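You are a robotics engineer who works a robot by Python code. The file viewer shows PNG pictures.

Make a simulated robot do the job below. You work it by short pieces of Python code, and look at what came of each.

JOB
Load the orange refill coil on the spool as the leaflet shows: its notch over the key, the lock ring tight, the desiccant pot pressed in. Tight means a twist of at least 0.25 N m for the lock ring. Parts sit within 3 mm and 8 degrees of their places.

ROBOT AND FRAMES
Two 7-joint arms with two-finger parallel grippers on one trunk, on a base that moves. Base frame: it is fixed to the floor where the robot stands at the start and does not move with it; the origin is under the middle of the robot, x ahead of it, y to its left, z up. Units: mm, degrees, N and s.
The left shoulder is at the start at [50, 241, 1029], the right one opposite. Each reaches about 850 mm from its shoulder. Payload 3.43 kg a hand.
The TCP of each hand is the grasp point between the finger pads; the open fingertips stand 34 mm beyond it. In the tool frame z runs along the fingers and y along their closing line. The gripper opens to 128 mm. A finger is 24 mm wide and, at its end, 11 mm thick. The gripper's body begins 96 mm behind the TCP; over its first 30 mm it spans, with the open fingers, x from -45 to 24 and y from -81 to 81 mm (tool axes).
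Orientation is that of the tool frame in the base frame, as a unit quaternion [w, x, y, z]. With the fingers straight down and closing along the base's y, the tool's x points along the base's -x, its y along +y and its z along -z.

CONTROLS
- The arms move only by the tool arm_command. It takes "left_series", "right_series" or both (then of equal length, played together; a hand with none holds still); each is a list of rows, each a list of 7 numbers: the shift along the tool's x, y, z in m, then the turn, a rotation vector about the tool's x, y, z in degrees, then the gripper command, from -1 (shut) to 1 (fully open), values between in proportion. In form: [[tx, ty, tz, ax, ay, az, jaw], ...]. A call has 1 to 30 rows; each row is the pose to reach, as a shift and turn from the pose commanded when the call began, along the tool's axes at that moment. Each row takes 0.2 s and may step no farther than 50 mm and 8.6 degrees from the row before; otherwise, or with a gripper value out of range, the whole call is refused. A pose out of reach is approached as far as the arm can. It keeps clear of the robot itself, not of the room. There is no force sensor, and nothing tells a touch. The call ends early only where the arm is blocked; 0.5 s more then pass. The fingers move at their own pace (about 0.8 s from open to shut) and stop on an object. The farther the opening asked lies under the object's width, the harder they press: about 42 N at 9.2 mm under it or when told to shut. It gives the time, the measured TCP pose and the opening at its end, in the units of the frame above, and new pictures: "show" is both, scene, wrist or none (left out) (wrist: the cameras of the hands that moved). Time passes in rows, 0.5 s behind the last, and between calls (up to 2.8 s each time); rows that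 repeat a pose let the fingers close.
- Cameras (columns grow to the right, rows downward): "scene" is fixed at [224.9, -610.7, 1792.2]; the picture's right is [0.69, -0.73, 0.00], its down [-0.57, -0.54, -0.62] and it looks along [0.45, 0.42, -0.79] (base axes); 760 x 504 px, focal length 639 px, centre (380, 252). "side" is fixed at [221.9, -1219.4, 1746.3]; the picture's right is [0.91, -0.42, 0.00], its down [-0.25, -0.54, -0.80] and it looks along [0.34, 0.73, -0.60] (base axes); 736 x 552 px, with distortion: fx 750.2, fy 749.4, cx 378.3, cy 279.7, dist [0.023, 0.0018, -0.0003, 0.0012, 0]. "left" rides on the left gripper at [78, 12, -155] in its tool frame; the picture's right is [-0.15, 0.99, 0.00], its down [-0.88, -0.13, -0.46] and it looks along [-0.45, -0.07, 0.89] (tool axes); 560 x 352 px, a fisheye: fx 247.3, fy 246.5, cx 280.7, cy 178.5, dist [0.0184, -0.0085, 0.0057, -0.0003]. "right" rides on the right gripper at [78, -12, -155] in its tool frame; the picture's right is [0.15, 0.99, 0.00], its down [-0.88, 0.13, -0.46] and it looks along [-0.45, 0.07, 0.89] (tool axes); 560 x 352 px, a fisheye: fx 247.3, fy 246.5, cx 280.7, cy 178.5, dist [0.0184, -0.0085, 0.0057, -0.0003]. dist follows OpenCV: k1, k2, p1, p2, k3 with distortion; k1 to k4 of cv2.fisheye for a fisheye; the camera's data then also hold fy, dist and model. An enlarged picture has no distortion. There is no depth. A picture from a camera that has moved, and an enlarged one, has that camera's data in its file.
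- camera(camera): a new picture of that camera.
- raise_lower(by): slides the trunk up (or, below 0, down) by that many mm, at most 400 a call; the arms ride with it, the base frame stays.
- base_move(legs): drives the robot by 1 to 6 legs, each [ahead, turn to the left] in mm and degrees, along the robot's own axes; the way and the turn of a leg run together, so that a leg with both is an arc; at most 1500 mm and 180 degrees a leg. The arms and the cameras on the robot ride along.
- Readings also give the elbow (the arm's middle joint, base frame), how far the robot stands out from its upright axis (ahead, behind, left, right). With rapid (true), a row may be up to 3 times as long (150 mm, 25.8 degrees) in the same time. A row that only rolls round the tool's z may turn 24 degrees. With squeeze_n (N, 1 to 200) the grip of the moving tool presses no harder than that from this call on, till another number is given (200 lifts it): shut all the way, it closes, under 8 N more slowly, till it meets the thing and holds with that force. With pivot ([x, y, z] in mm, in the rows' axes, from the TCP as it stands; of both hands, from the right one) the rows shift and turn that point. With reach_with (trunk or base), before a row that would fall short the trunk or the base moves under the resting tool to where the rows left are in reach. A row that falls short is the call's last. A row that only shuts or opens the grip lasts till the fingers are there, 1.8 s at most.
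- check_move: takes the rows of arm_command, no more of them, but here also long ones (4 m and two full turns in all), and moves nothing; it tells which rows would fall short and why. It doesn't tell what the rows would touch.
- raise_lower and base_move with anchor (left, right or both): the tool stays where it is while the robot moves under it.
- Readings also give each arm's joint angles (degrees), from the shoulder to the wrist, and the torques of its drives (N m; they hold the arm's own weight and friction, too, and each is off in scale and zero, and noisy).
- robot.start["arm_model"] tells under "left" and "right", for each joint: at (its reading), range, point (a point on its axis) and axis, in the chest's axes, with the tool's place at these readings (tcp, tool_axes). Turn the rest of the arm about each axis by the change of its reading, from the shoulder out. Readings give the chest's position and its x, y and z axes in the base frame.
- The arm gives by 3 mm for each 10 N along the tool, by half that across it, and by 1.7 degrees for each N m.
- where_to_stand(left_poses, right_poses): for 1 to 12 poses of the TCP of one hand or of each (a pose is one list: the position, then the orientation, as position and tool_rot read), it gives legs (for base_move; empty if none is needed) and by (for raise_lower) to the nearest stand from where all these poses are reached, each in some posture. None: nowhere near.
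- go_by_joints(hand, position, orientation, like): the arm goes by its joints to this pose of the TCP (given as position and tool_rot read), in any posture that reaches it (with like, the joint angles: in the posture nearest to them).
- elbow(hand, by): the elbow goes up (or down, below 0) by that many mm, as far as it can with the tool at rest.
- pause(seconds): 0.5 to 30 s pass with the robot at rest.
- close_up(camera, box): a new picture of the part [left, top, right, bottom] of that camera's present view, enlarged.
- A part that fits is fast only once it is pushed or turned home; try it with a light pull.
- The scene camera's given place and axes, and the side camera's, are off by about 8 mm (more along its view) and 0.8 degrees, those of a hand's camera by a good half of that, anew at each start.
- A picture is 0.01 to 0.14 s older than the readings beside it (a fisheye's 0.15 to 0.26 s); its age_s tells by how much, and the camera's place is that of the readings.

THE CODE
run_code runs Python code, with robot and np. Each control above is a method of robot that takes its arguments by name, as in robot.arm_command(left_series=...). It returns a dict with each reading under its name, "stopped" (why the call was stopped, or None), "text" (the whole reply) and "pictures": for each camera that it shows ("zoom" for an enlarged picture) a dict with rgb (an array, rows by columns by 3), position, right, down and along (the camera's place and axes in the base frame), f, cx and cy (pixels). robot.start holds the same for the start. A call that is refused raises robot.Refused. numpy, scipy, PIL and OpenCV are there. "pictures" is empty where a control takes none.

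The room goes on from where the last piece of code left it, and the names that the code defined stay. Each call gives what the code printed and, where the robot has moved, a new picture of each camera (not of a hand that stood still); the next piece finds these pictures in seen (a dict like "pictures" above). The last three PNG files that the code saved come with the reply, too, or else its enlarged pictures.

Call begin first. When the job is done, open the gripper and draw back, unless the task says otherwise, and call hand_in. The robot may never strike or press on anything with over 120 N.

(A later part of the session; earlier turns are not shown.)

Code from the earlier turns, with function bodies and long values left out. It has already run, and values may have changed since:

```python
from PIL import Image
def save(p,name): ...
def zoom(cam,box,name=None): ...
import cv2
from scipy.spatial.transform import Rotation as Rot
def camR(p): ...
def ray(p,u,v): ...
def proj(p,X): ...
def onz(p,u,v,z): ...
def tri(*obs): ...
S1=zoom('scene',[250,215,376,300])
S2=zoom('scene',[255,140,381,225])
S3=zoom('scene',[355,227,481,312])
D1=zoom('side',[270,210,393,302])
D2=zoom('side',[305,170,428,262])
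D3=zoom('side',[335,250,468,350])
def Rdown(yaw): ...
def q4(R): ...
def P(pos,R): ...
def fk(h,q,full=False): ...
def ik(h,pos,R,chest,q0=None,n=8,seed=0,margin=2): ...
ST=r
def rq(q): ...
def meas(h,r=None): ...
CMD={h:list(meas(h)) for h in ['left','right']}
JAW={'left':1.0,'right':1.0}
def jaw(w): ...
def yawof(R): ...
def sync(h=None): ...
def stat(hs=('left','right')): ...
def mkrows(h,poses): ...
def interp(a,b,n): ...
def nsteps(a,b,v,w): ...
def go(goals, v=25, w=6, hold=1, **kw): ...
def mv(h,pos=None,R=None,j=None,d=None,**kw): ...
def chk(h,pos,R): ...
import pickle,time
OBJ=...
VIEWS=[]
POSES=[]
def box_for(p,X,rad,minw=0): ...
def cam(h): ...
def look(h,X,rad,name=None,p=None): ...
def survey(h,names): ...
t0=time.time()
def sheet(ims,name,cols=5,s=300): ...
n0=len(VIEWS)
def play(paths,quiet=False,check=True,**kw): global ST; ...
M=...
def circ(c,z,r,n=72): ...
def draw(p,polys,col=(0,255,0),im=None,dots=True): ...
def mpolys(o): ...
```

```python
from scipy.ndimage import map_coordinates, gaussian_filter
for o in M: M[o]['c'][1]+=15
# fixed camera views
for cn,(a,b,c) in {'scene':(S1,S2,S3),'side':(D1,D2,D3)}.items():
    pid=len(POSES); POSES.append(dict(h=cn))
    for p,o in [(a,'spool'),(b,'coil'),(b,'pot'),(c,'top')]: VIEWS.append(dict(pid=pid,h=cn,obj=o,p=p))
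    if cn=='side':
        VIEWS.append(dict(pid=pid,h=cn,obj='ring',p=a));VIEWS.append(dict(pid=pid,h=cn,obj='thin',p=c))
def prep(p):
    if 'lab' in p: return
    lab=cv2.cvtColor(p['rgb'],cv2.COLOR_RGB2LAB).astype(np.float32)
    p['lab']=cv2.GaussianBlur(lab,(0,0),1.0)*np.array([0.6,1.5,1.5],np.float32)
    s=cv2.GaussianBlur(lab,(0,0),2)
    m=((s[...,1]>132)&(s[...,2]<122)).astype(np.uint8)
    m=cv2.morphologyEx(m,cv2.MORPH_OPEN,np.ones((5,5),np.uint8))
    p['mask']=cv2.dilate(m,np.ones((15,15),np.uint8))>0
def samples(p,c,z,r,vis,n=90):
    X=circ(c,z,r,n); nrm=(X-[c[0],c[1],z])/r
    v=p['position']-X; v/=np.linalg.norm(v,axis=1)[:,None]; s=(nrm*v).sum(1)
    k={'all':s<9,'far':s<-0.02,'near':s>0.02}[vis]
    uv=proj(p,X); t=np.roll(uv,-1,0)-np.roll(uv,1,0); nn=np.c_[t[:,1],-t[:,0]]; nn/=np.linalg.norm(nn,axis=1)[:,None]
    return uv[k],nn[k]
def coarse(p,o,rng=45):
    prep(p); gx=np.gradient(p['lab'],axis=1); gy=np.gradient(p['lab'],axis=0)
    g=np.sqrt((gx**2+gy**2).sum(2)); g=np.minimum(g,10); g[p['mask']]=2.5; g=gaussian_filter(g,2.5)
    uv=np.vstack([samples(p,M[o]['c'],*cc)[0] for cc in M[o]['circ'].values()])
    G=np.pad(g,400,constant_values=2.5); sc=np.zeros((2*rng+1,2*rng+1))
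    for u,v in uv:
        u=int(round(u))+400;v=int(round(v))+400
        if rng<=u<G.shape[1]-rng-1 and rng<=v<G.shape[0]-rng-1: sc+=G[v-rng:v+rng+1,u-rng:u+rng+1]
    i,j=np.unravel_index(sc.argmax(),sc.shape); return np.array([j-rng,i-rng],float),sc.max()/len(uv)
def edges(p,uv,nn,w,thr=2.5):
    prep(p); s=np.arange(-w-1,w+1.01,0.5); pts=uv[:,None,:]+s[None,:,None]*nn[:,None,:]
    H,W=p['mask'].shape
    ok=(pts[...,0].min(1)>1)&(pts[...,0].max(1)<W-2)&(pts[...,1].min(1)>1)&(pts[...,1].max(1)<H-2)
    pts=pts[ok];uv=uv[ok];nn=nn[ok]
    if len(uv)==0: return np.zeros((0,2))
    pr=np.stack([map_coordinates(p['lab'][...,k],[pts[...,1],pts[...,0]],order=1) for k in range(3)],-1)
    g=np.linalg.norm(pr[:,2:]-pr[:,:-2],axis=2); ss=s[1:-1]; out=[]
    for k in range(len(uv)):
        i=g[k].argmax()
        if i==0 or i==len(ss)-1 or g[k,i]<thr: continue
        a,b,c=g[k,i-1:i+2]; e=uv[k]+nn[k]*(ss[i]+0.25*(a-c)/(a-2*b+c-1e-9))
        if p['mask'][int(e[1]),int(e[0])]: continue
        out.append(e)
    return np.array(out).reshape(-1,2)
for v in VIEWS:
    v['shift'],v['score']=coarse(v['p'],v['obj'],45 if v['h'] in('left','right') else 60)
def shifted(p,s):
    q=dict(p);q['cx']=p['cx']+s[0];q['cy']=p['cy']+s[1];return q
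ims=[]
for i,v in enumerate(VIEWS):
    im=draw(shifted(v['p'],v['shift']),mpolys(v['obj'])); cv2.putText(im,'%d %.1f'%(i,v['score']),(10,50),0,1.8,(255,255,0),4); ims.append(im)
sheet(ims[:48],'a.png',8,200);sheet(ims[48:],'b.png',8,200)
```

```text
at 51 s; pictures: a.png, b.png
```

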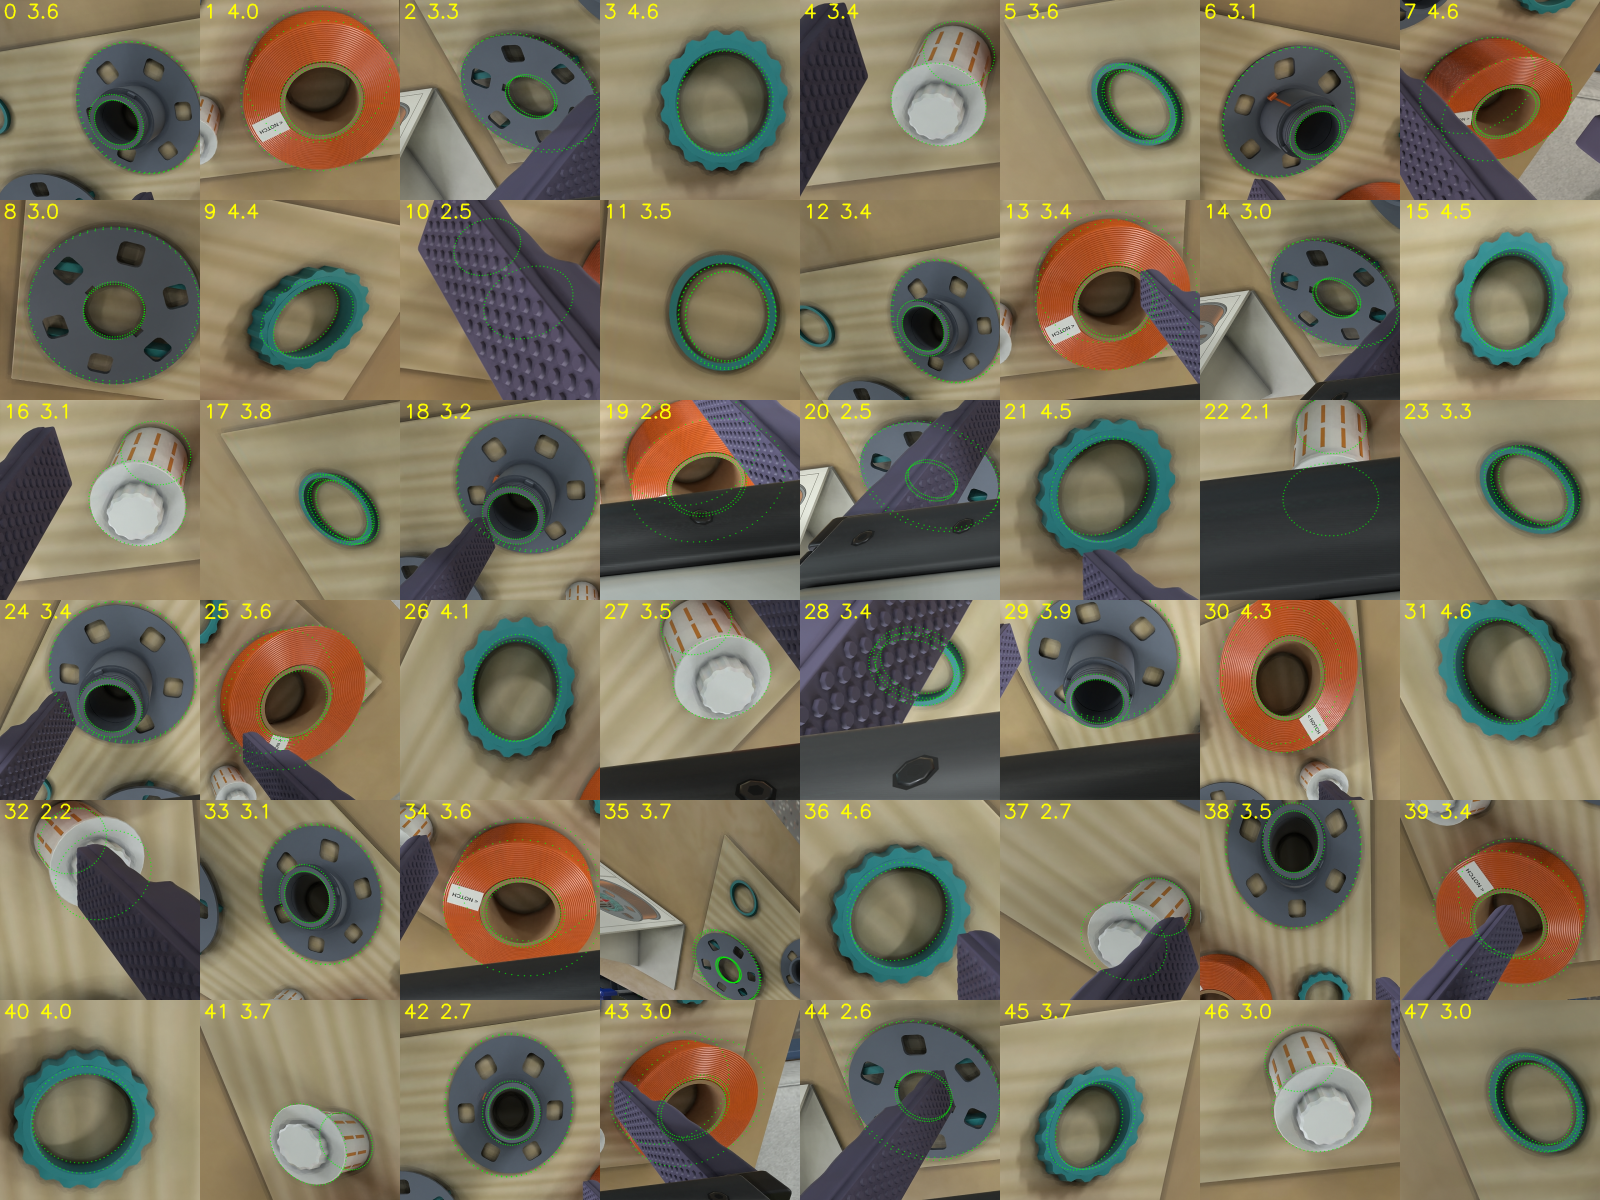

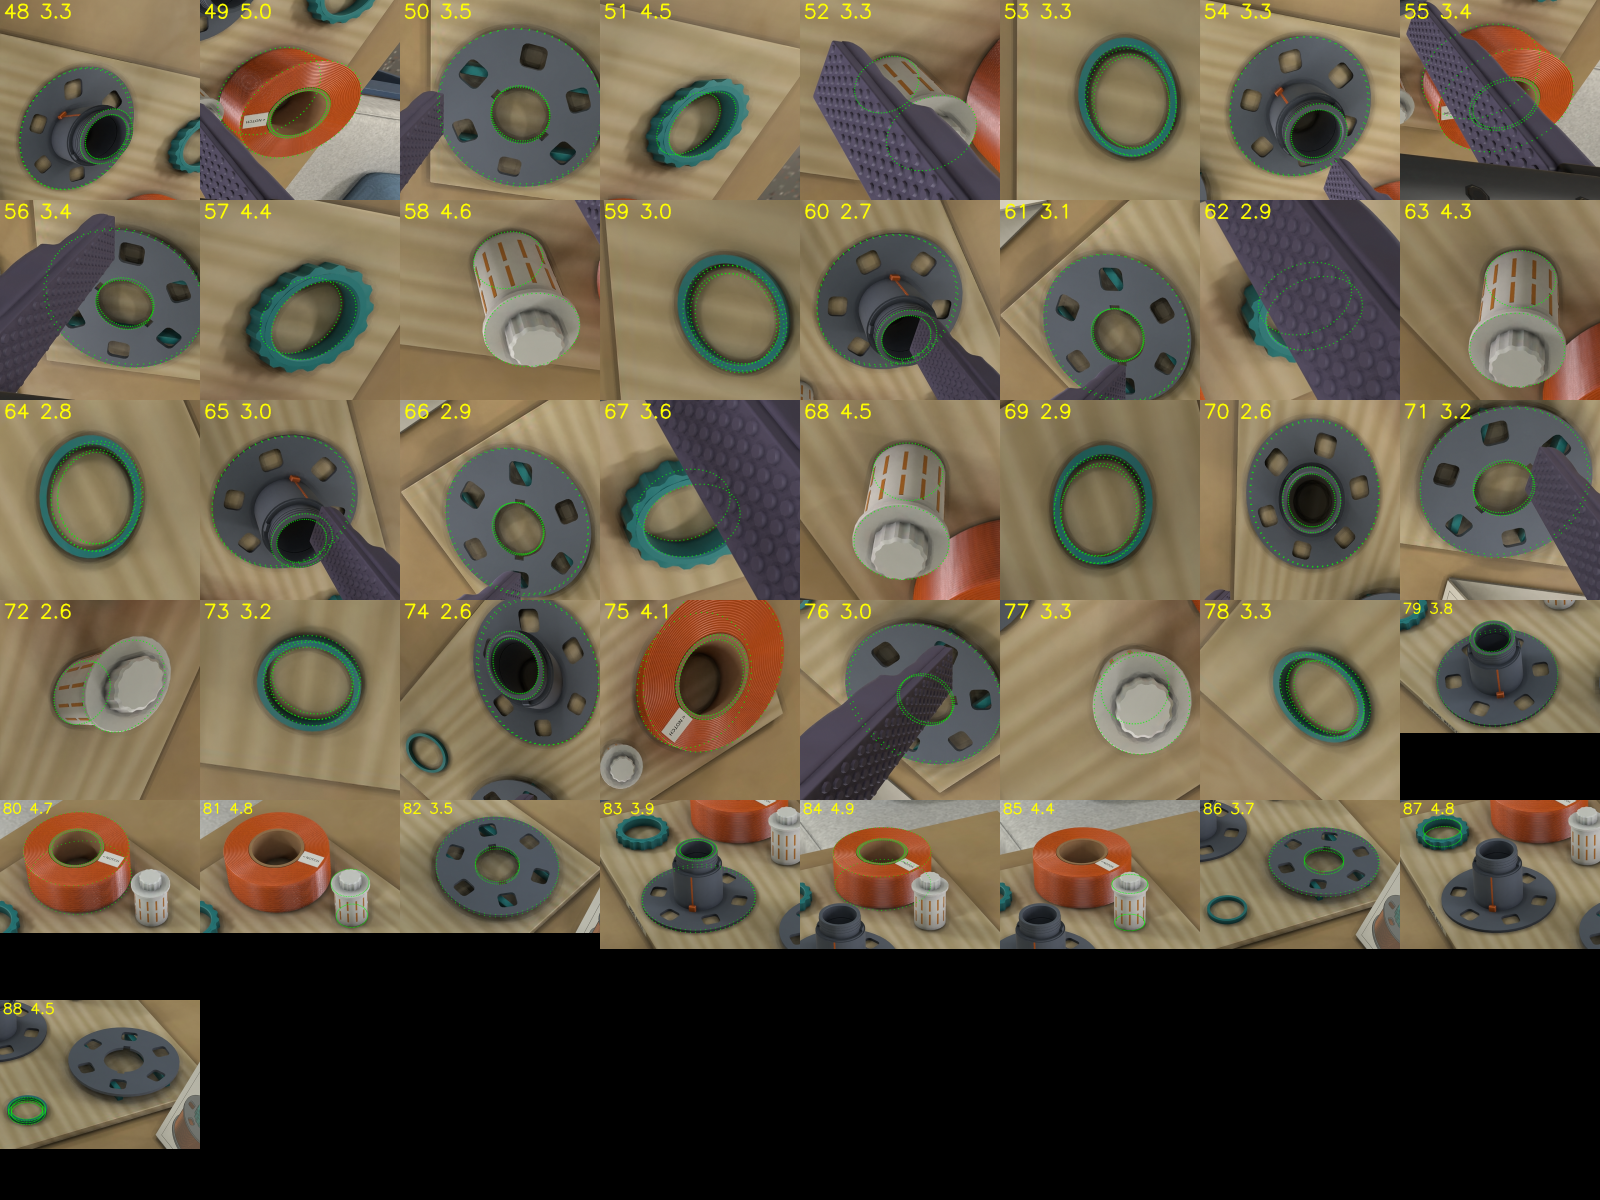

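```python
from scipy.sparse import lil_matrix
BAD={10,19,20,22,28,32,52,55,62,67,37,43}
M['thin']['circ']={'ot':[824,25,'far'],'ob':[818,25,'near'],'it':[824,21.5,'near'],'ib':[818,21.5,'far']}
M['ring']['circ']={'it':[832,27.5,'near'],'ib':[819,27.5,'far']}
MOUNT={'left':np.zeros(6),'right':np.zeros(6)}; DP={i:np.zeros(6) for i in range(len(POSES))}
def corr(p,h,tool,mount,dp):
    # corrected camera: mount error in tool axes (about camera), pose error in base axes (about TCP)
    C=np.array(p['position'],float); A=camR(p)
    if tool is not None:
        T=tool[1].as_matrix()
        C=C+T@mount[:3]; A=A@Rot.from_rotvec(T@np.radians(mount[3:])).as_matrix().T
        Rp=Rot.from_rotvec(np.radians(dp[3:])).as_matrix(); C=tool[0]+dp[:3]+Rp@(C-tool[0]); A=A@Rp.T
    else:
        C=C+dp[:3]; A=A@Rot.from_rotvec(np.radians(dp[3:])).as_matrix().T
    q=dict(p); q.update(position=C,right=A[0],down=A[1],along=A[2]); return q
def vcam(v): return corr(v['p'],v['h'],POSES[v['pid']].get('meas'),MOUNT.get(v['h']),DP[v['pid']])
def extract(w,use_shift):
    for i,v in enumerate(VIEWS):
        v['e']={}
        if i in BAD: continue
        prep(v['p']); p=shifted(v['p'],v['shift']) if use_shift else vcam(v)
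        for k,cc in M[v['obj']]['circ'].items():
            uv,nn=samples(p,M[v['obj']]['c'],*cc,n=60)
            if len(uv): v['e'][k]=edges(v['p'],uv,nn,w)
RS={'spool':{'fb':'ft'},'coil':{'ob':'ot'},'top':{'ob':'ot','ib':'it'},'ring':{'ib':'it'},'thin':{'ob':'ot','ib':'it'},'pot':{}}
ZS={'spool':{'ni':'no'},'coil':{'ci':'co'},'top':{'it':'ot','ib':'ob'},'ring':{},'thin':{'it':'ot','ib':'ob'},'pot':{}}
def BA(fs=0.4):
    x=[];ix={}
    def add(k,val):
        val=np.atleast_1d(val); ix[k]=np.arange(len(x),len(x)+len(val)); x.extend(val)
    for h in MOUNT: add(h,MOUNT[h])
    for i in DP: add(('p',i),DP[i])
    for o in M:
        add((o,'c'),M[o]['c'])
        for k,cc in M[o]['circ'].items():
            if k not in ZS[o]: add((o,k,'z'),cc[0])
            if k not in RS[o]: add((o,k,'r'),cc[1])
        for k in ZS[o]: ix[(o,k,'z')]=ix[(o,ZS[o][k],'z')]
        for k in RS[o]: ix[(o,k,'r')]=ix[(o,RS[o][k],'r')]
    x=np.array(x,float)
    def vres(v,x):
        p=corr(v['p'],v['h'],POSES[v['pid']].get('meas'),x[ix[v['h']]] if v['h'] in MOUNT else None,x[ix[('p',v['pid'])]])
        A=camR(p);o=v['obj'];out=[]
        for k,e in v['e'].items():
            if len(e)==0: continue
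            d=np.c_[(e[:,0]-p['cx'])/p['f'],(e[:,1]-p['cy'])/p['f'],np.ones(len(e))]@A
            X=p['position']+d*((x[ix[(o,k,'z')]]-p['position'][2])/d[:,2])[:,None]
            out.append(np.linalg.norm(X[:,:2]-x[ix[(o,'c')]],axis=1)-x[ix[(o,k,'r')]])
        return np.concatenate(out) if out else np.zeros(0)
    W=np.zeros(len(x))
    for h in MOUNT: W[ix[h]]=1/np.array([4,4,4,.5,.5,.5])**2
    for i in DP: W[ix[('p',i)]]=1/(np.array([.7,.7,.7,.15,.15,.15]) if 'meas' in POSES[i] else np.array([12,12,12,1,1,1]))**2
    for it in range(8):
        H=np.diag(W+1e-4); g=W*x; allr=[]
        for v in VIEWS:
            r=vres(v,x)
            if len(r)==0: continue
            o=v['obj']; idx=list(ix[('p',v['pid'])])+(list(ix[v['h']]) if v['h'] in MOUNT else [])+sorted({int(j) for k in ix if isinstance(k,tuple) and k[0]==o for j in ix[k]})
            J=np.zeros((len(r),len(idx)))
            for a,j in enumerate(idx):
                y=x.copy();y[j]+=1e-3;J[:,a]=(vres(v,y)-r)/1e-3
            s=fs if it>2 else 3*fs
            w=1/(1+(r/s)**2)/0.5**2
            H[np.ix_(idx,idx)]+=J.T@(J*w[:,None]); g[idx]+=J.T@(w*r); allr.append(r); v['med']=np.median(abs(r))
        x=x-np.linalg.solve(H,g)
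    sd=np.sqrt(np.diag(np.linalg.inv(H)))
    for h in MOUNT: MOUNT[h]=x[ix[h]]
    for i in DP: DP[i]=x[ix[('p',i)]]
    for o in M:
        M[o]['c']=list(x[ix[(o,'c')]])
        for k,cc in M[o]['circ'].items(): cc[0]=float(x[ix[(o,k,'z')]][0]);cc[1]=float(x[ix[(o,k,'r')]][0])
    r=np.concatenate(allr); print('n',len(r),'median',np.median(abs(r)),'sd mount',sd[ix['left']],sd[ix['right']],'sd z',sd[ix[('spool','no','z')]])
def report():
    print(MOUNT)
    for o in M: print(o,np.round(M[o]['c'],2),{k:(round(c[0],2),round(c[1],2)) for k,c in M[o]['circ'].items()})
extract(8,True);BA(0.6);extract(6,False);BA(0.3);extract(3,False);BA(0.2);report()
for i in DP: print(i,POSES[i]['h'],DP[i], (POSES[i]['meas'][0]+DP[i][:3]-POSES[i]['cmd'][0]) if 'meas' in POSES[i] else '')
print([(i,round(v.get('med',0),2)) for i,v in enumerate(VIEWS) if v.get('med',0)>0.2])
```

```text
n 7721 median 0.16206206918144517 sd mount [0.39 0.39 2.67 0.06 0.06 0.12] [0.42 0.43 2.67 0.06 0.06 0.12] sd z [2.73]
n 8100 median 0.09086257102419104 sd mount [0.39 0.39 2.67 0.06 0.06 0.12] [0.42 0.43 2.67 0.06 0.06 0.12] sd z [2.74]
n 8216 median 0.06887182189120544 sd mount [0.39 0.39 2.67 0.06 0.06 0.12] [0.42 0.43 2.67 0.06 0.06 0.12] sd z [2.74]
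{'left': array([-2.31,  0.91, -7.7 , -0.46, -0.17, -0.1 ]), 'right': array([-1.39, -0.99,  9.38,  0.02, -0.01, -0.4 ])}
spool [673.97   0.06] {'ft': (814.04, 75.15), 'fb': (810.27, 75.15), 'ni': (886.4, 21.98), 'no': (886.4, 26.62)}
coil [803.04 162.05] {'ci': (862.25, 32.71), 'co': (862.25, 36.97), 'ot': (861.86, 70.11), 'ob': (811.43, 70.11)}
top [ 798.7 -159.9] {'ot': (828.14, 75.12), 'ob': (828.26, 75.12), 'it': (828.14, 27.15), 'ib': (828.26, 27.15)}
ring [658.64 173.54] {'it': (823.25, 27.23), 'ib': (810.72, 27.23)}
thin [ 645.17 -185.09] {'ot': (816.27, 25.99), 'ob': (810.07, 25.99), 'it': (816.27, 22.51), 'ib': (810.07, 22.51)}
pot [820.08  38.8 ] {'lt': (871.1, 24.93), 'b': (812.22, 21.48)}
0 left [ 0.08 -1.44 -0.2   0.03  0.04 -0.09] [-0.02 -0.94 -2.5 ]
1 right [ 0.89 -0.25 -1.06 -0.01  0.12  0.38] [ 0.89 -0.85  0.94]
2 left [ 0.26  0.72 -0.56  0.02  0.07  0.01] [ 0.36  1.62 -3.36]
3 left [ 4.21  0.71 -0.08  0.05 -0.2  -0.07] [ 3.21  1.81 -1.68]
4 left [-1.68  0.81 -0.61 -0.    0.08  1.02] [-2.48  0.41 -1.71]
5 left [-0.13  0.6   0.71 -0.04 -0.02 -0.03] [-0.33  0.8   0.01]
6 left [-0.6  -0.63  0.04  0.04 -0.02 -2.17] [-1.9   0.97 -1.36]
7 left [-0.02 -0.28 -1.   -0.05  0.05  0.01] [-0.42  0.32 -2.  ]
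8 left [-1.06  0.9   1.98 -0.07  0.06  1.32] [-0.56  0.2   0.98]
9 right [-0.01 -0.26  0.02 -0.24  0.2   0.4 ] [-0.21 -0.66  1.02]
10 right [-0.25 -1.05  0.99 -0.12 -0.22  0.43] [1.45 0.35 4.39]
11 right [-1.45 -0.01 -0.85  0.09  0.15 -2.5 ] [-1.15 -0.61  1.15]
12 right [-0.15  0.16  1.95  0.16  0.01  0.36] [-9.35  8.66  2.45]
13 right [-0.35 -0.52 -0.29 -0.02 -0.06  0.55] [-8.05 32.38  0.81]
14 right [ 0.3   0.56 -1.04  0.03 -0.01  0.42] [ 86.   -40.24   1.16]
15 scene [-8.42 -1.93  1.46  0.02 -0.77  0.56] 
16 side [-3.63 -5.52 -3.9   0.25 -0.03 -0.02] 
[(63, np.float64(0.29)), (64, np.float64(0.26))]
at 51 s; pictures: none, as the robot has not moved
```

```python
def rest(s=1.0):
    global ST
    ST=robot.pause(seconds=s)
def Rt(yaw,tx=0,ty=0): return Rot.from_rotvec(np.radians([tx,ty,0]))*Rdown(yaw)
OBJ={'spool':([674,0,835],88),'coil':([803,162,850],85),'top':([799,-160,828],85),'ring':([658.6,173.5,820],45),'pot':([820,39,855],48),'thin':([645,-185,815],36)}
for i in range(15): POSES[i]['loose']=True
NV=len(VIEWS)
mv('right',[600,-300,1080],0)
for pos,R in [([760,100,990],Rt(0)),([700,60,1000],Rt(0,0,-25)),([680,70,1000],Rt(0,0,15)),([720,90,1000],Rt(0,-25,0)),([690,100,1000],Rt(0,22,0)),([720,80,990],Rt(-90,-15,0)),([700,110,1000],Rt(80,0,-15))]:
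    try: mv('left',pos,R)
    except RuntimeError: continue
    rest(); survey('left',['spool','coil','ring','thin','top'])
mv('left',[620,280,1080],0)
```

```text
right [ 600.5 -299.2 1080. ] yaw 0.2 z [-0.  0. -1.] err [0.5 0.8 0. ] [ 0.11 -0.    0.23] w 128.0 q [ 112   63  -83  112  -69  111 -127] tq [8.62, -3.49, 4.55, -1.61, -0.02, 0.2, -0.01]
left [759.  100.4 987.4] yaw 0.0 z [ 0.  0. -1.] err [-1.   0.4 -2.6] [ 0.23 -0.11  0.  ] w 127.9 q [ 111   19 -108   74  112  -86   51] tq [14.75, 1.6, 4.54, -3.47, 0.13, 0.06, 0.11]
left [698.7  59.7 999.3] yaw -0.2 z [ 0.42 -0.   -0.91] err [-1.3 -0.3 -0.7] [-0.06  0.04 -0.25] w 127.9 q [ 122   23 -111  111   90  -71   87] tq [10.48, 1.53, 4.62, -4.88, -0.17, 0.0, 0.04]
left [680.1  71.1 997.4] yaw -0.1 z [-0.26 -0.01 -0.96] err [ 0.1  1.1 -2.6] [-0.36  0.17 -0.07] w 127.9 q [ 110   17 -105   77  124  -94   57] tq [13.95, 1.27, 5.02, -3.5, 0.49, -0.19, 0.05]
left [ 718.    89.6 1000. ] yaw -0.0 z [ 0.   -0.42 -0.91] err [-2.  -0.4  0. ] [-0.18  0.    0.  ] w 127.9 q [106  38 -99  92 118 -71  50] tq [13.13, -0.13, 5.43, -2.72, 0.55, 0.18, 0.09]
left [689.9  99.9 999.7] yaw 0.1 z [-0.    0.38 -0.93] err [-0.1 -0.1 -0.3] [ 0.15 -0.02  0.11] w 127.9 q [ 118    9 -113   84  111  -97   66] tq [13.01, 3.12, 4.15, -4.18, 0.03, -0.25, 0.07]
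left [718.7  80.3 990.2] yaw -89.8 z [ 0.   -0.26 -0.97] err [-1.3  0.3  0.2] [0.21 0.02 0.16] w 127.9 q [104  31 -95  89 110 -80 -33] tq [13.42, 0.72, 5.09, -2.13, 0.29, 0.25, 0.1]
left [699.2 111.1 996.7] yaw 79.6 z [ 0.26 -0.   -0.97] err [-0.8  1.1 -3.3] [ 0.01  0.15 -0.06] w 127.9 q [ 121   30 -112  107  100  -74  152] tq [11.16, 0.06, 4.72, -4.22, -0.11, -0.03, 0.1]
left [ 620.5  282.1 1078.9] yaw -0.0 z [ 0.  0. -1.] err [ 0.5  2.1 -1.1] [-0. -0.  0.] w 127.9 q [ 127   58 -103  108  114 -102   50] tq [8.36, -2.65, 4.85, -3.54, 0.34, -0.05, 0.03]
at 83 s; pictures: scene, right, side, 209_zoom.png, 210_zoom.png, 211_zoom.png
```

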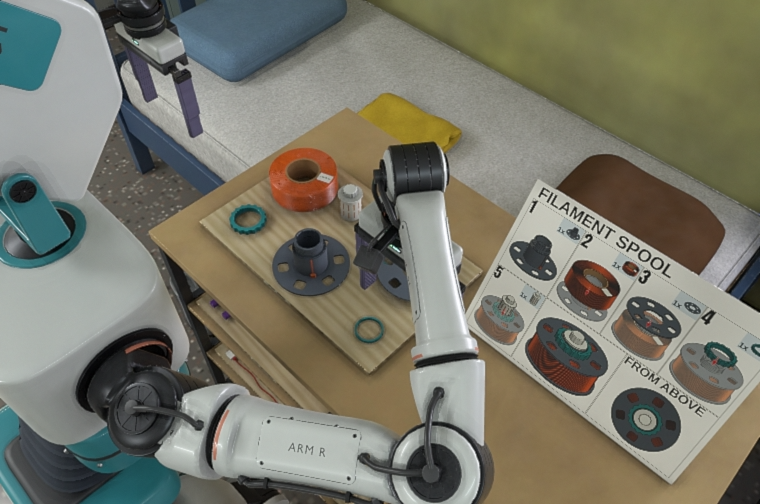

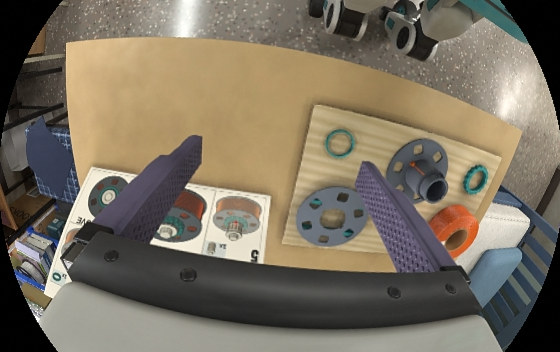

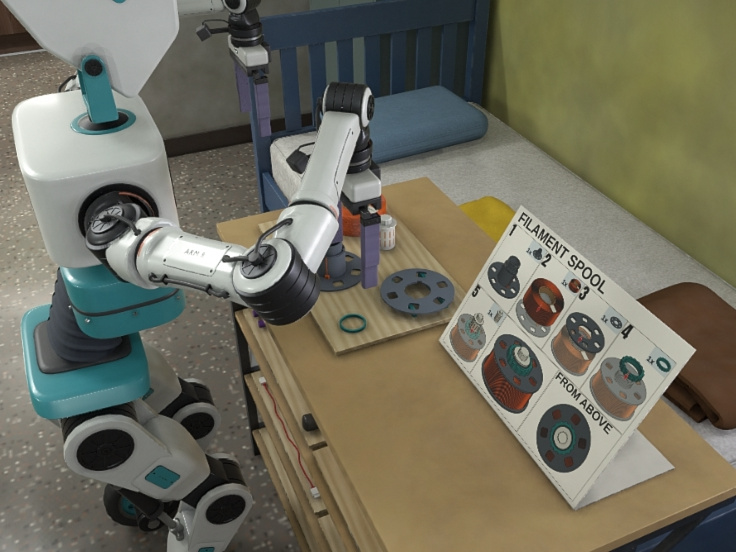

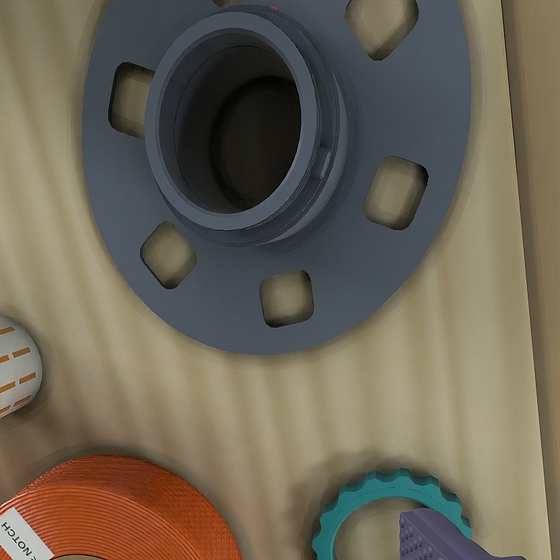

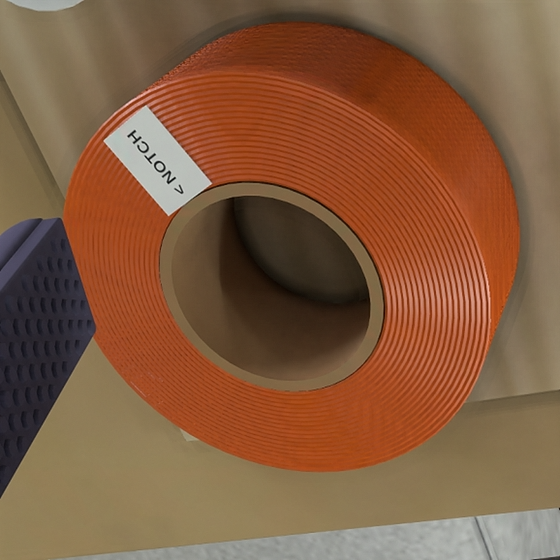

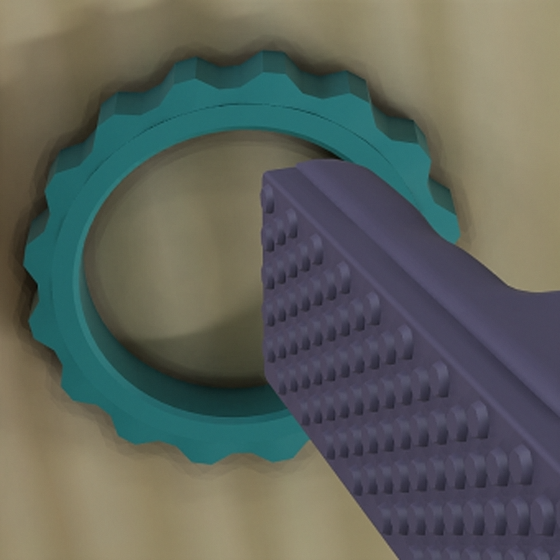

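```python
for pos,R in [([750,-100,990],Rt(0)),([700,-70,1000],Rt(0,0,-25)),([680,-70,1000],Rt(0,0,12)),([720,-90,1000],Rt(0,25,0)),([690,-100,1000],Rt(0,-20,0)),([720,-80,990],Rt(-90,0,-15)),([700,-80,1000],Rt(-160,0,0)),([700,-80,1000],Rt(-60,10,0))]:
    try: mv('right',pos,R)
    except RuntimeError: continue
    rest(); survey('right',['spool','coil','ring','thin','top'])
mv('right',[600,-300,1080],0)
```

```text
right [ 751.5 -100.7  989.9] yaw 0.1 z [-0. -0. -1.] err [ 1.5 -0.7 -0.1] [0.   0.11 0.11] w 128.0 q [ 101   21  -91   76  -81   95 -125] tq [15.62, 0.18, 5.56, -0.25, -0.1, -0.01, 0.04]
right [ 699.6  -67.8 1000.8] yaw -0.0 z [ 0.42  0.01 -0.91] err [-0.4  2.2  0.8] [ 0.36 -0.18 -0.04] w 128.0 q [ 107   27  -95  112 -100   85  -95] tq [12.85, -0.58, 5.57, -1.37, -0.41, 0.11, 0.01]
right [680.5 -70.  999.1] yaw 0.2 z [-0.21  0.   -0.98] err [ 0.5  0.  -0.9] [ 0.25 -0.07  0.2 ] w 128.0 q [ 101   18  -90   79  -69  101 -117] tq [14.23, 0.09, 4.95, -0.46, 0.1, 0.13, 0.01]
right [ 720.4  -90.5 1000.5] yaw -0.1 z [ 0.    0.42 -0.91] err [ 0.4 -0.5  0.5] [ 0.18 -0.09 -0.14] w 128.0 q [  93   38  -81   91  -72   80 -126] tq [14.22, 0.0, 5.76, 0.33, 0.16, -0.18, -0.01]
right [ 690.3  -99.1 1000.5] yaw -0.3 z [ 0.   -0.34 -0.94] err [0.3 0.9 0.5] [ 0.08 -0.15 -0.21] w 128.0 q [ 111   12 -103   84  -76  103 -112] tq [13.55, 0.39, 4.67, -1.52, -0.18, 0.51, -0.01]
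right [720.4 -79.  988.1] yaw -90.2 z [ 0.26 -0.   -0.96] err [ 0.4  1.  -1.9] [-0.05 -0.21 -0.25] w 128.0 q [ 114   25 -105  100  -84   77  -17] tq [13.11, 0.37, 5.8, -1.72, -0.21, 0.07, -0.06]
right [699.8 -79.  999.8] yaw -160.1 z [-0. -0. -1.] err [-0.2  1.  -0.2] [-0.02  0.11 -0.08] w 128.0 q [ 115   21 -107   88  -66   84   42] tq [13.34, 0.8, 5.03, -2.06, 0.04, 0.0, 0.02]
right [ 700.   -80.2 1001. ] yaw -60.4 z [ 0.    0.18 -0.98] err [ 0.  -0.2  1. ] [ 0.28 -0.1  -0.04] w 128.0 q [105  30 -93  92 -72  84 -58] tq [13.36, -0.87, 5.64, -1.34, 0.08, 0.0, -0.04]
right [ 597.3 -300.3 1079.2] yaw 0.2 z [ 0.  0. -1.] err [-2.7 -0.3 -0.8] [ 0.   -0.11  0.23] w 128.0 q [ 114   64  -85  112  -69  110 -128] tq [9.43, -3.61, 4.53, -1.69, -0.1, 0.19, 0.01]
at 114 s; pictures: scene, side, 277_zoom.png, 278_zoom.png, 279_zoom.png
```

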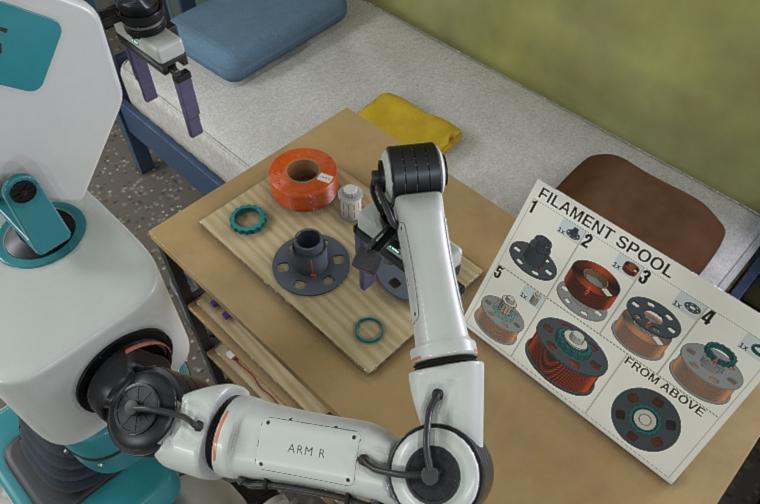

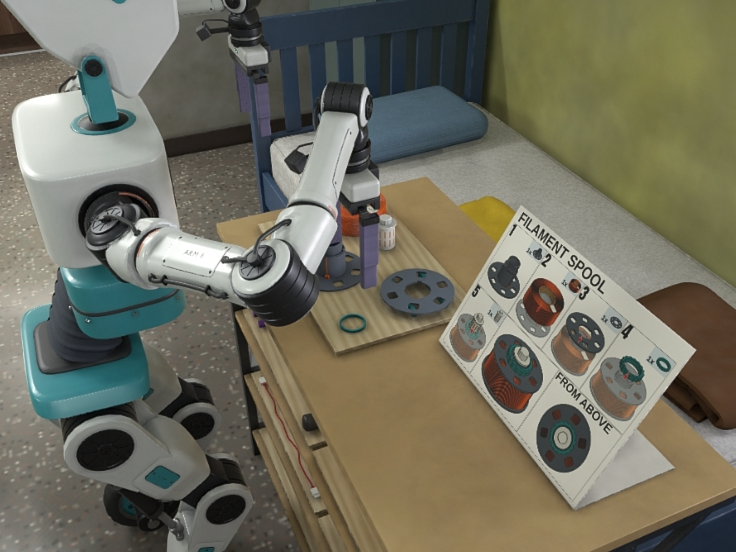

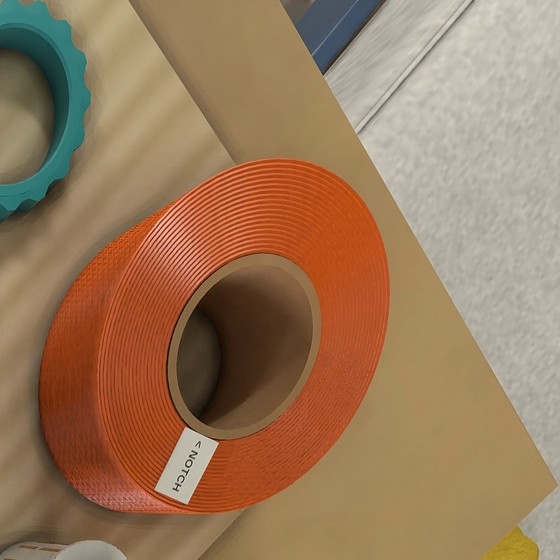

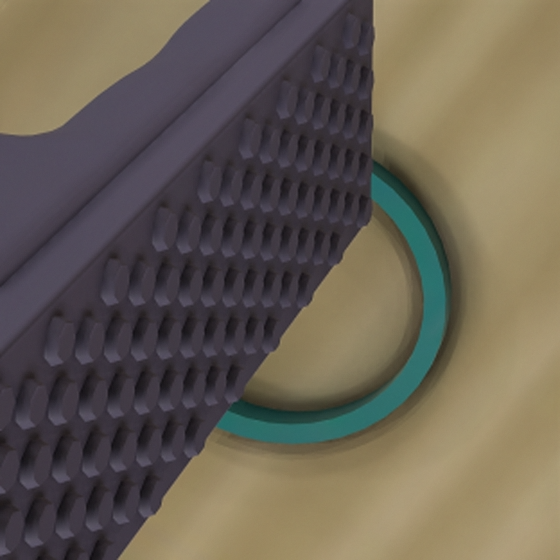

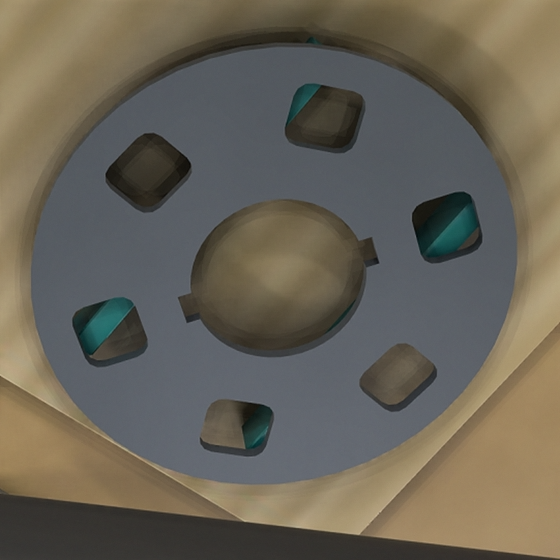

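```python
import inspect
for i in range(len(POSES)): DP.setdefault(i,np.zeros(6))
M['top']['circ']={'ot':[828.2,75.1,'all'],'it':[828.2,27.15,'all']}; RS['top']={}; ZS['top']={'it':'ot'}
M['spool']['circ']={'ft':[814,75.1,'far'],'fb':[810.2,75.1,'near'],'ni':[886.4,22,'all'],'no':[886.4,26.6,'all']}
def prior(i):
    if 'meas' not in POSES[i]: return np.array([12,12,12,1,1,1])
    if POSES[i].get('loose'): return np.array([4,4,4,2,2,2])
    return np.array([.9,.9,.9,.15,.15,.15])
def BA(fs=0.4,nit=6):
    x=[];ix={}
    def add(k,val):
        val=np.atleast_1d(val); ix[k]=np.arange(len(x),len(x)+len(val)); x.extend(val)
    for h in MOUNT: add(h,MOUNT[h])
    for i in DP: add(('p',i),DP[i])
    for o in M:
        add((o,'c'),M[o]['c'])
        for k,cc in M[o]['circ'].items():
            if k not in ZS[o]: add((o,k,'z'),cc[0])
            if k not in RS[o]: add((o,k,'r'),cc[1])
        for k in ZS[o]: ix[(o,k,'z')]=ix[(o,ZS[o][k],'z')]
        for k in RS[o]: ix[(o,k,'r')]=ix[(o,RS[o][k],'r')]
    x=np.array(x,float)
    def vres(v,x):
        p=corr(v['p'],v['h'],POSES[v['pid']].get('meas'),x[ix[v['h']]] if v['h'] in MOUNT else None,x[ix[('p',v['pid'])]])
        A=camR(p);o=v['obj'];out=[]
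        for k,e in v['e'].items():
            if len(e)==0: continue
            d=np.c_[(e[:,0]-p['cx'])/p['f'],(e[:,1]-p['cy'])/p['f'],np.ones(len(e))]@A
            X=p['position']+d*((x[ix[(o,k,'z')]]-p['position'][2])/d[:,2])[:,None]
            out.append(np.linalg.norm(X[:,:2]-x[ix[(o,'c')]],axis=1)-x[ix[(o,k,'r')]])
        return np.concatenate(out) if out else np.zeros(0)
    W=np.zeros(len(x))
    for h in MOUNT: W[ix[h]]=1/np.array([6,6,8,.5,.5,.5])**2
    for i in DP: W[ix[('p',i)]]=1/prior(i)**2
    for it in range(nit):
        H=np.diag(W+1e-4); g=W*x; allr=[]
        for v in VIEWS:
            r=vres(v,x)
            if len(r)==0: continue
            o=v['obj']; idx=list(ix[('p',v['pid'])])+(list(ix[v['h']]) if v['h'] in MOUNT else [])+sorted({int(j) for k in ix if isinstance(k,tuple) and k[0]==o for j in ix[k]})
            J=np.zeros((len(r),len(idx)))
            for a,j in enumerate(idx):
                y=x.copy();y[j]+=1e-3;J[:,a]=(vres(v,y)-r)/1e-3
            s=fs if it>1 else 3*fs
            w=1/(1+(r/s)**2)/0.4**2
            H[np.ix_(idx,idx)]+=J.T@(J*w[:,None]); g[idx]+=J.T@(w*r); allr.append(r); v['med']=np.median(abs(r))
        x=x-np.linalg.solve(H,g)
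    sd=np.sqrt(np.diag(np.linalg.inv(H)))
    for h in MOUNT: MOUNT[h]=x[ix[h]]
    for i in DP: DP[i]=x[ix[('p',i)]]
    for o in M:
        M[o]['c']=list(x[ix[(o,'c')]])
        for k,cc in M[o]['circ'].items(): cc[0]=float(x[ix[(o,k,'z')]][0]);cc[1]=float(x[ix[(o,k,'r')]][0])
    r=np.concatenate(allr); print('n',len(r),'median',np.median(abs(r)),'sd mount',sd[ix['left']],sd[ix['right']],'sd z',sd[ix[('spool','no','z')]])
def ext(v,p,w):
    v['e']={}; prep(v['p'])
    for k,cc in M[v['obj']]['circ'].items():
        uv,nn=samples(p,M[v['obj']]['c'],*cc,n=60)
        if len(uv): v['e'][k]=edges(v['p'],uv,nn,w)
extract(3,False)
for v in VIEWS[NV:]:
    p=vcam(v); s,sc=coarse(p,v['obj'],14); ext(v,shifted(p,s),5)
BA(0.4);extract(5,False);BA(0.25);extract(3,False);BA(0.15);report()
for i in range(15,len(POSES)):
    if 'meas' in POSES[i]:
        P_=POSES[i]; print(i,P_['h'],DP[i],'true-cmd',P_['meas'][0]+DP[i][:3]-P_['cmd'][0],np.degrees((Rot.from_rotvec(np.radians(DP[i][3:]))*P_['meas'][1]*P_['cmd'][1].inv()).as_rotvec()))
    else: print(i,DP[i])
print([(i,round(float(v.get('med',0)),2)) for i,v in enumerate(VIEWS) if v.get('med',0)>0.2])
```

```text
n 15387 median 0.06787666339465659 sd mount [0.5  0.52 0.94 0.06 0.06 0.11] [0.44 0.44 0.92 0.05 0.05 0.11] sd z [0.87]
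n 15524 median 0.06504018997306638 sd mount [0.5  0.52 0.95 0.06 0.06 0.11] [0.44 0.44 0.92 0.05 0.05 0.11] sd z [0.87]
n 15331 median 0.05478920286223854 sd mount [0.51 0.52 0.95 0.06 0.06 0.11] [0.44 0.44 0.92 0.05 0.05 0.11] sd z [0.88]
{'left': array([-2.64,  0.26, -7.21, -0.44, -0.18, -0.02]), 'right': array([-1.92, -1.63, 10.47, -0.01, -0.02, -0.78])}
spool [674.69   0.36] {'ft': (816.31, 74.51), 'fb': (812.56, 74.51), 'ni': (888.03, 21.79), 'no': (888.03, 26.39)}
coil [802.69 160.95] {'ci': (864.08, 32.43), 'co': (864.08, 36.61), 'ot': (863.68, 69.51), 'ob': (813.68, 69.51)}
top [ 798.28 -158.31] {'ot': (830.36, 74.46), 'it': (830.36, 26.96)}
ring [659.53 172.3 ] {'it': (825.46, 26.94), 'ib': (813.29, 26.94)}
thin [ 646.06 -183.21] {'ot': (818.53, 25.79), 'ob': (812.4, 25.79), 'it': (818.53, 22.32), 'ib': (812.4, 22.32)}
pot [819.6   38.73] {'lt': (872.84, 24.72), 'b': (814.47, 21.31)}
15 [-3.84  3.73 -4.39  0.01 -0.76  0.55]
16 [ 0.75  5.37 -9.24  0.24 -0.02 -0.04]
17 left [-0.06  0.35  0.54 -0.   -0.07  0.04] true-cmd [-0.96  0.95 -1.86] [ 0.23 -0.07  0.04]
18 left [-0.14  0.91  0.09  0.04 -0.01  0.11] true-cmd [-1.34  0.21 -0.61] [ 0.09  0.03 -0.11]
19 left [ 0.35  0.06  0.25  0.    0.03 -0.02] true-cmd [ 0.25  0.86 -2.05] [-0.35 -0.04 -0.09]
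20 left [-0.64 -0.74 -0.08 -0.01 -0.03 -0.02] true-cmd [-2.64 -0.84  0.02] [-0.08 -0.06 -0.14]
21 left [ 0.9  -0.64  0.31  0.01  0.02  0.03] true-cmd [ 0.8  -0.84  0.21] [-0.09  0.02  0.03]
22 left [-0.16 -0.26 -0.59 -0.01  0.04 -0.04] true-cmd [-1.26  0.14 -0.29] [0.2  0.07 0.2 ]
23 left [ 0.17 -0.66 -0.31 -0.03  0.01 -0.07] true-cmd [-0.53  0.44 -3.61] [ 0.06  0.07 -0.12]
24 right [-0.2   0.01  1.28 -0.01  0.03  0.06] true-cmd [ 1.3  -0.59  1.48] [-0.01  0.03  0.29]
25 right [-0.17 -0.4   0.06  0.01  0.03 -0.03] true-cmd [-0.67  2.1   1.26] [ 0.26 -0.15 -0.09]
26 right [ 0.54  0.57  0.07  0.04 -0.02  0.02] true-cmd [ 1.24  0.47 -1.23] [ 0.05 -0.32  0.13]
27 right [-0.52  0.93  0.11 -0.03 -0.06  0.05] true-cmd [-0.32  0.13  0.81] [ 0.04 -0.15 -0.09]
28 right [-0.04 -0.29 -0.04  0.04  0.02 -0.02] true-cmd [0.16 0.71 0.16] [ 0.12 -0.13 -0.23]
29 right [-0.41 -0.05 -0.94  0.03  0.06 -0.01] true-cmd [-0.31  0.85 -2.74] [ 0.13 -0.14 -0.16]
30 right [ 0.15  0.26 -0.46  0.   -0.03 -0.05] true-cmd [-0.05  1.06 -0.66] [ 0.   -0.03 -0.01]
31 right [-0.09 -0.53 -0.27 -0.07 -0.07  0.03] true-cmd [ 0.01 -0.73  0.63] [ 0.21 -0.16 -0.11]
[(87, 0.28)]
at 114 s; pictures: none, as the robot has not moved
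```

```python
rest()
def ccam(h,p):
    if h in MOUNT: return corr(p,h,meas(h),MOUNT[h],np.zeros(6))
    return corr(p,h,None,None,DP[15 if h=='scene' else 16])
def tool2w(h,X):
    p,R=meas(h); return p+R.apply(X)
def line(a,b,n=12): return np.linspace(a,b,n)
def fingers(h,w=None):
    w=ST[h+'_grip_width'] if w is None else w; out=[]
    for s in (-1,1):
        y=s*w/2
        for a,b in [([12,y,34],[-12,y,34]),([12,y,34],[12,y,-10]),([-12,y,34],[-12,y,-10]),([12,y,34],[12,y+s*11,34]),([12,y+s*11,34],[12,y+s*11,-10])]:
            out.append(tool2w(h,line(a,b)))
    return out
ims=[]
for h in ['left','right']:
    p=cam(h)
    for s in (-1,1):
        z=look(h,tool2w(h,[0,s*66,25]),30,p=p); ims.append(draw(ccam(h,z),fingers(h)))
sheet(ims,'a.png',2,560)
def best(o,n=6,h=None):
    return [i for i,v in enumerate(VIEWS) if v['obj']==o and i not in BAD]
ims=[]
for i in [6,54,60,0]:
    ims.append(cv2.resize(VIEWS[i]['p']['rgb'],None,fx=1.4,fy=1.4,interpolation=cv2.INTER_CUBIC))
sheet(ims,'b.png',2,784)
```

```text
at 115 s; pictures: scene, side, a.png, b.png
```

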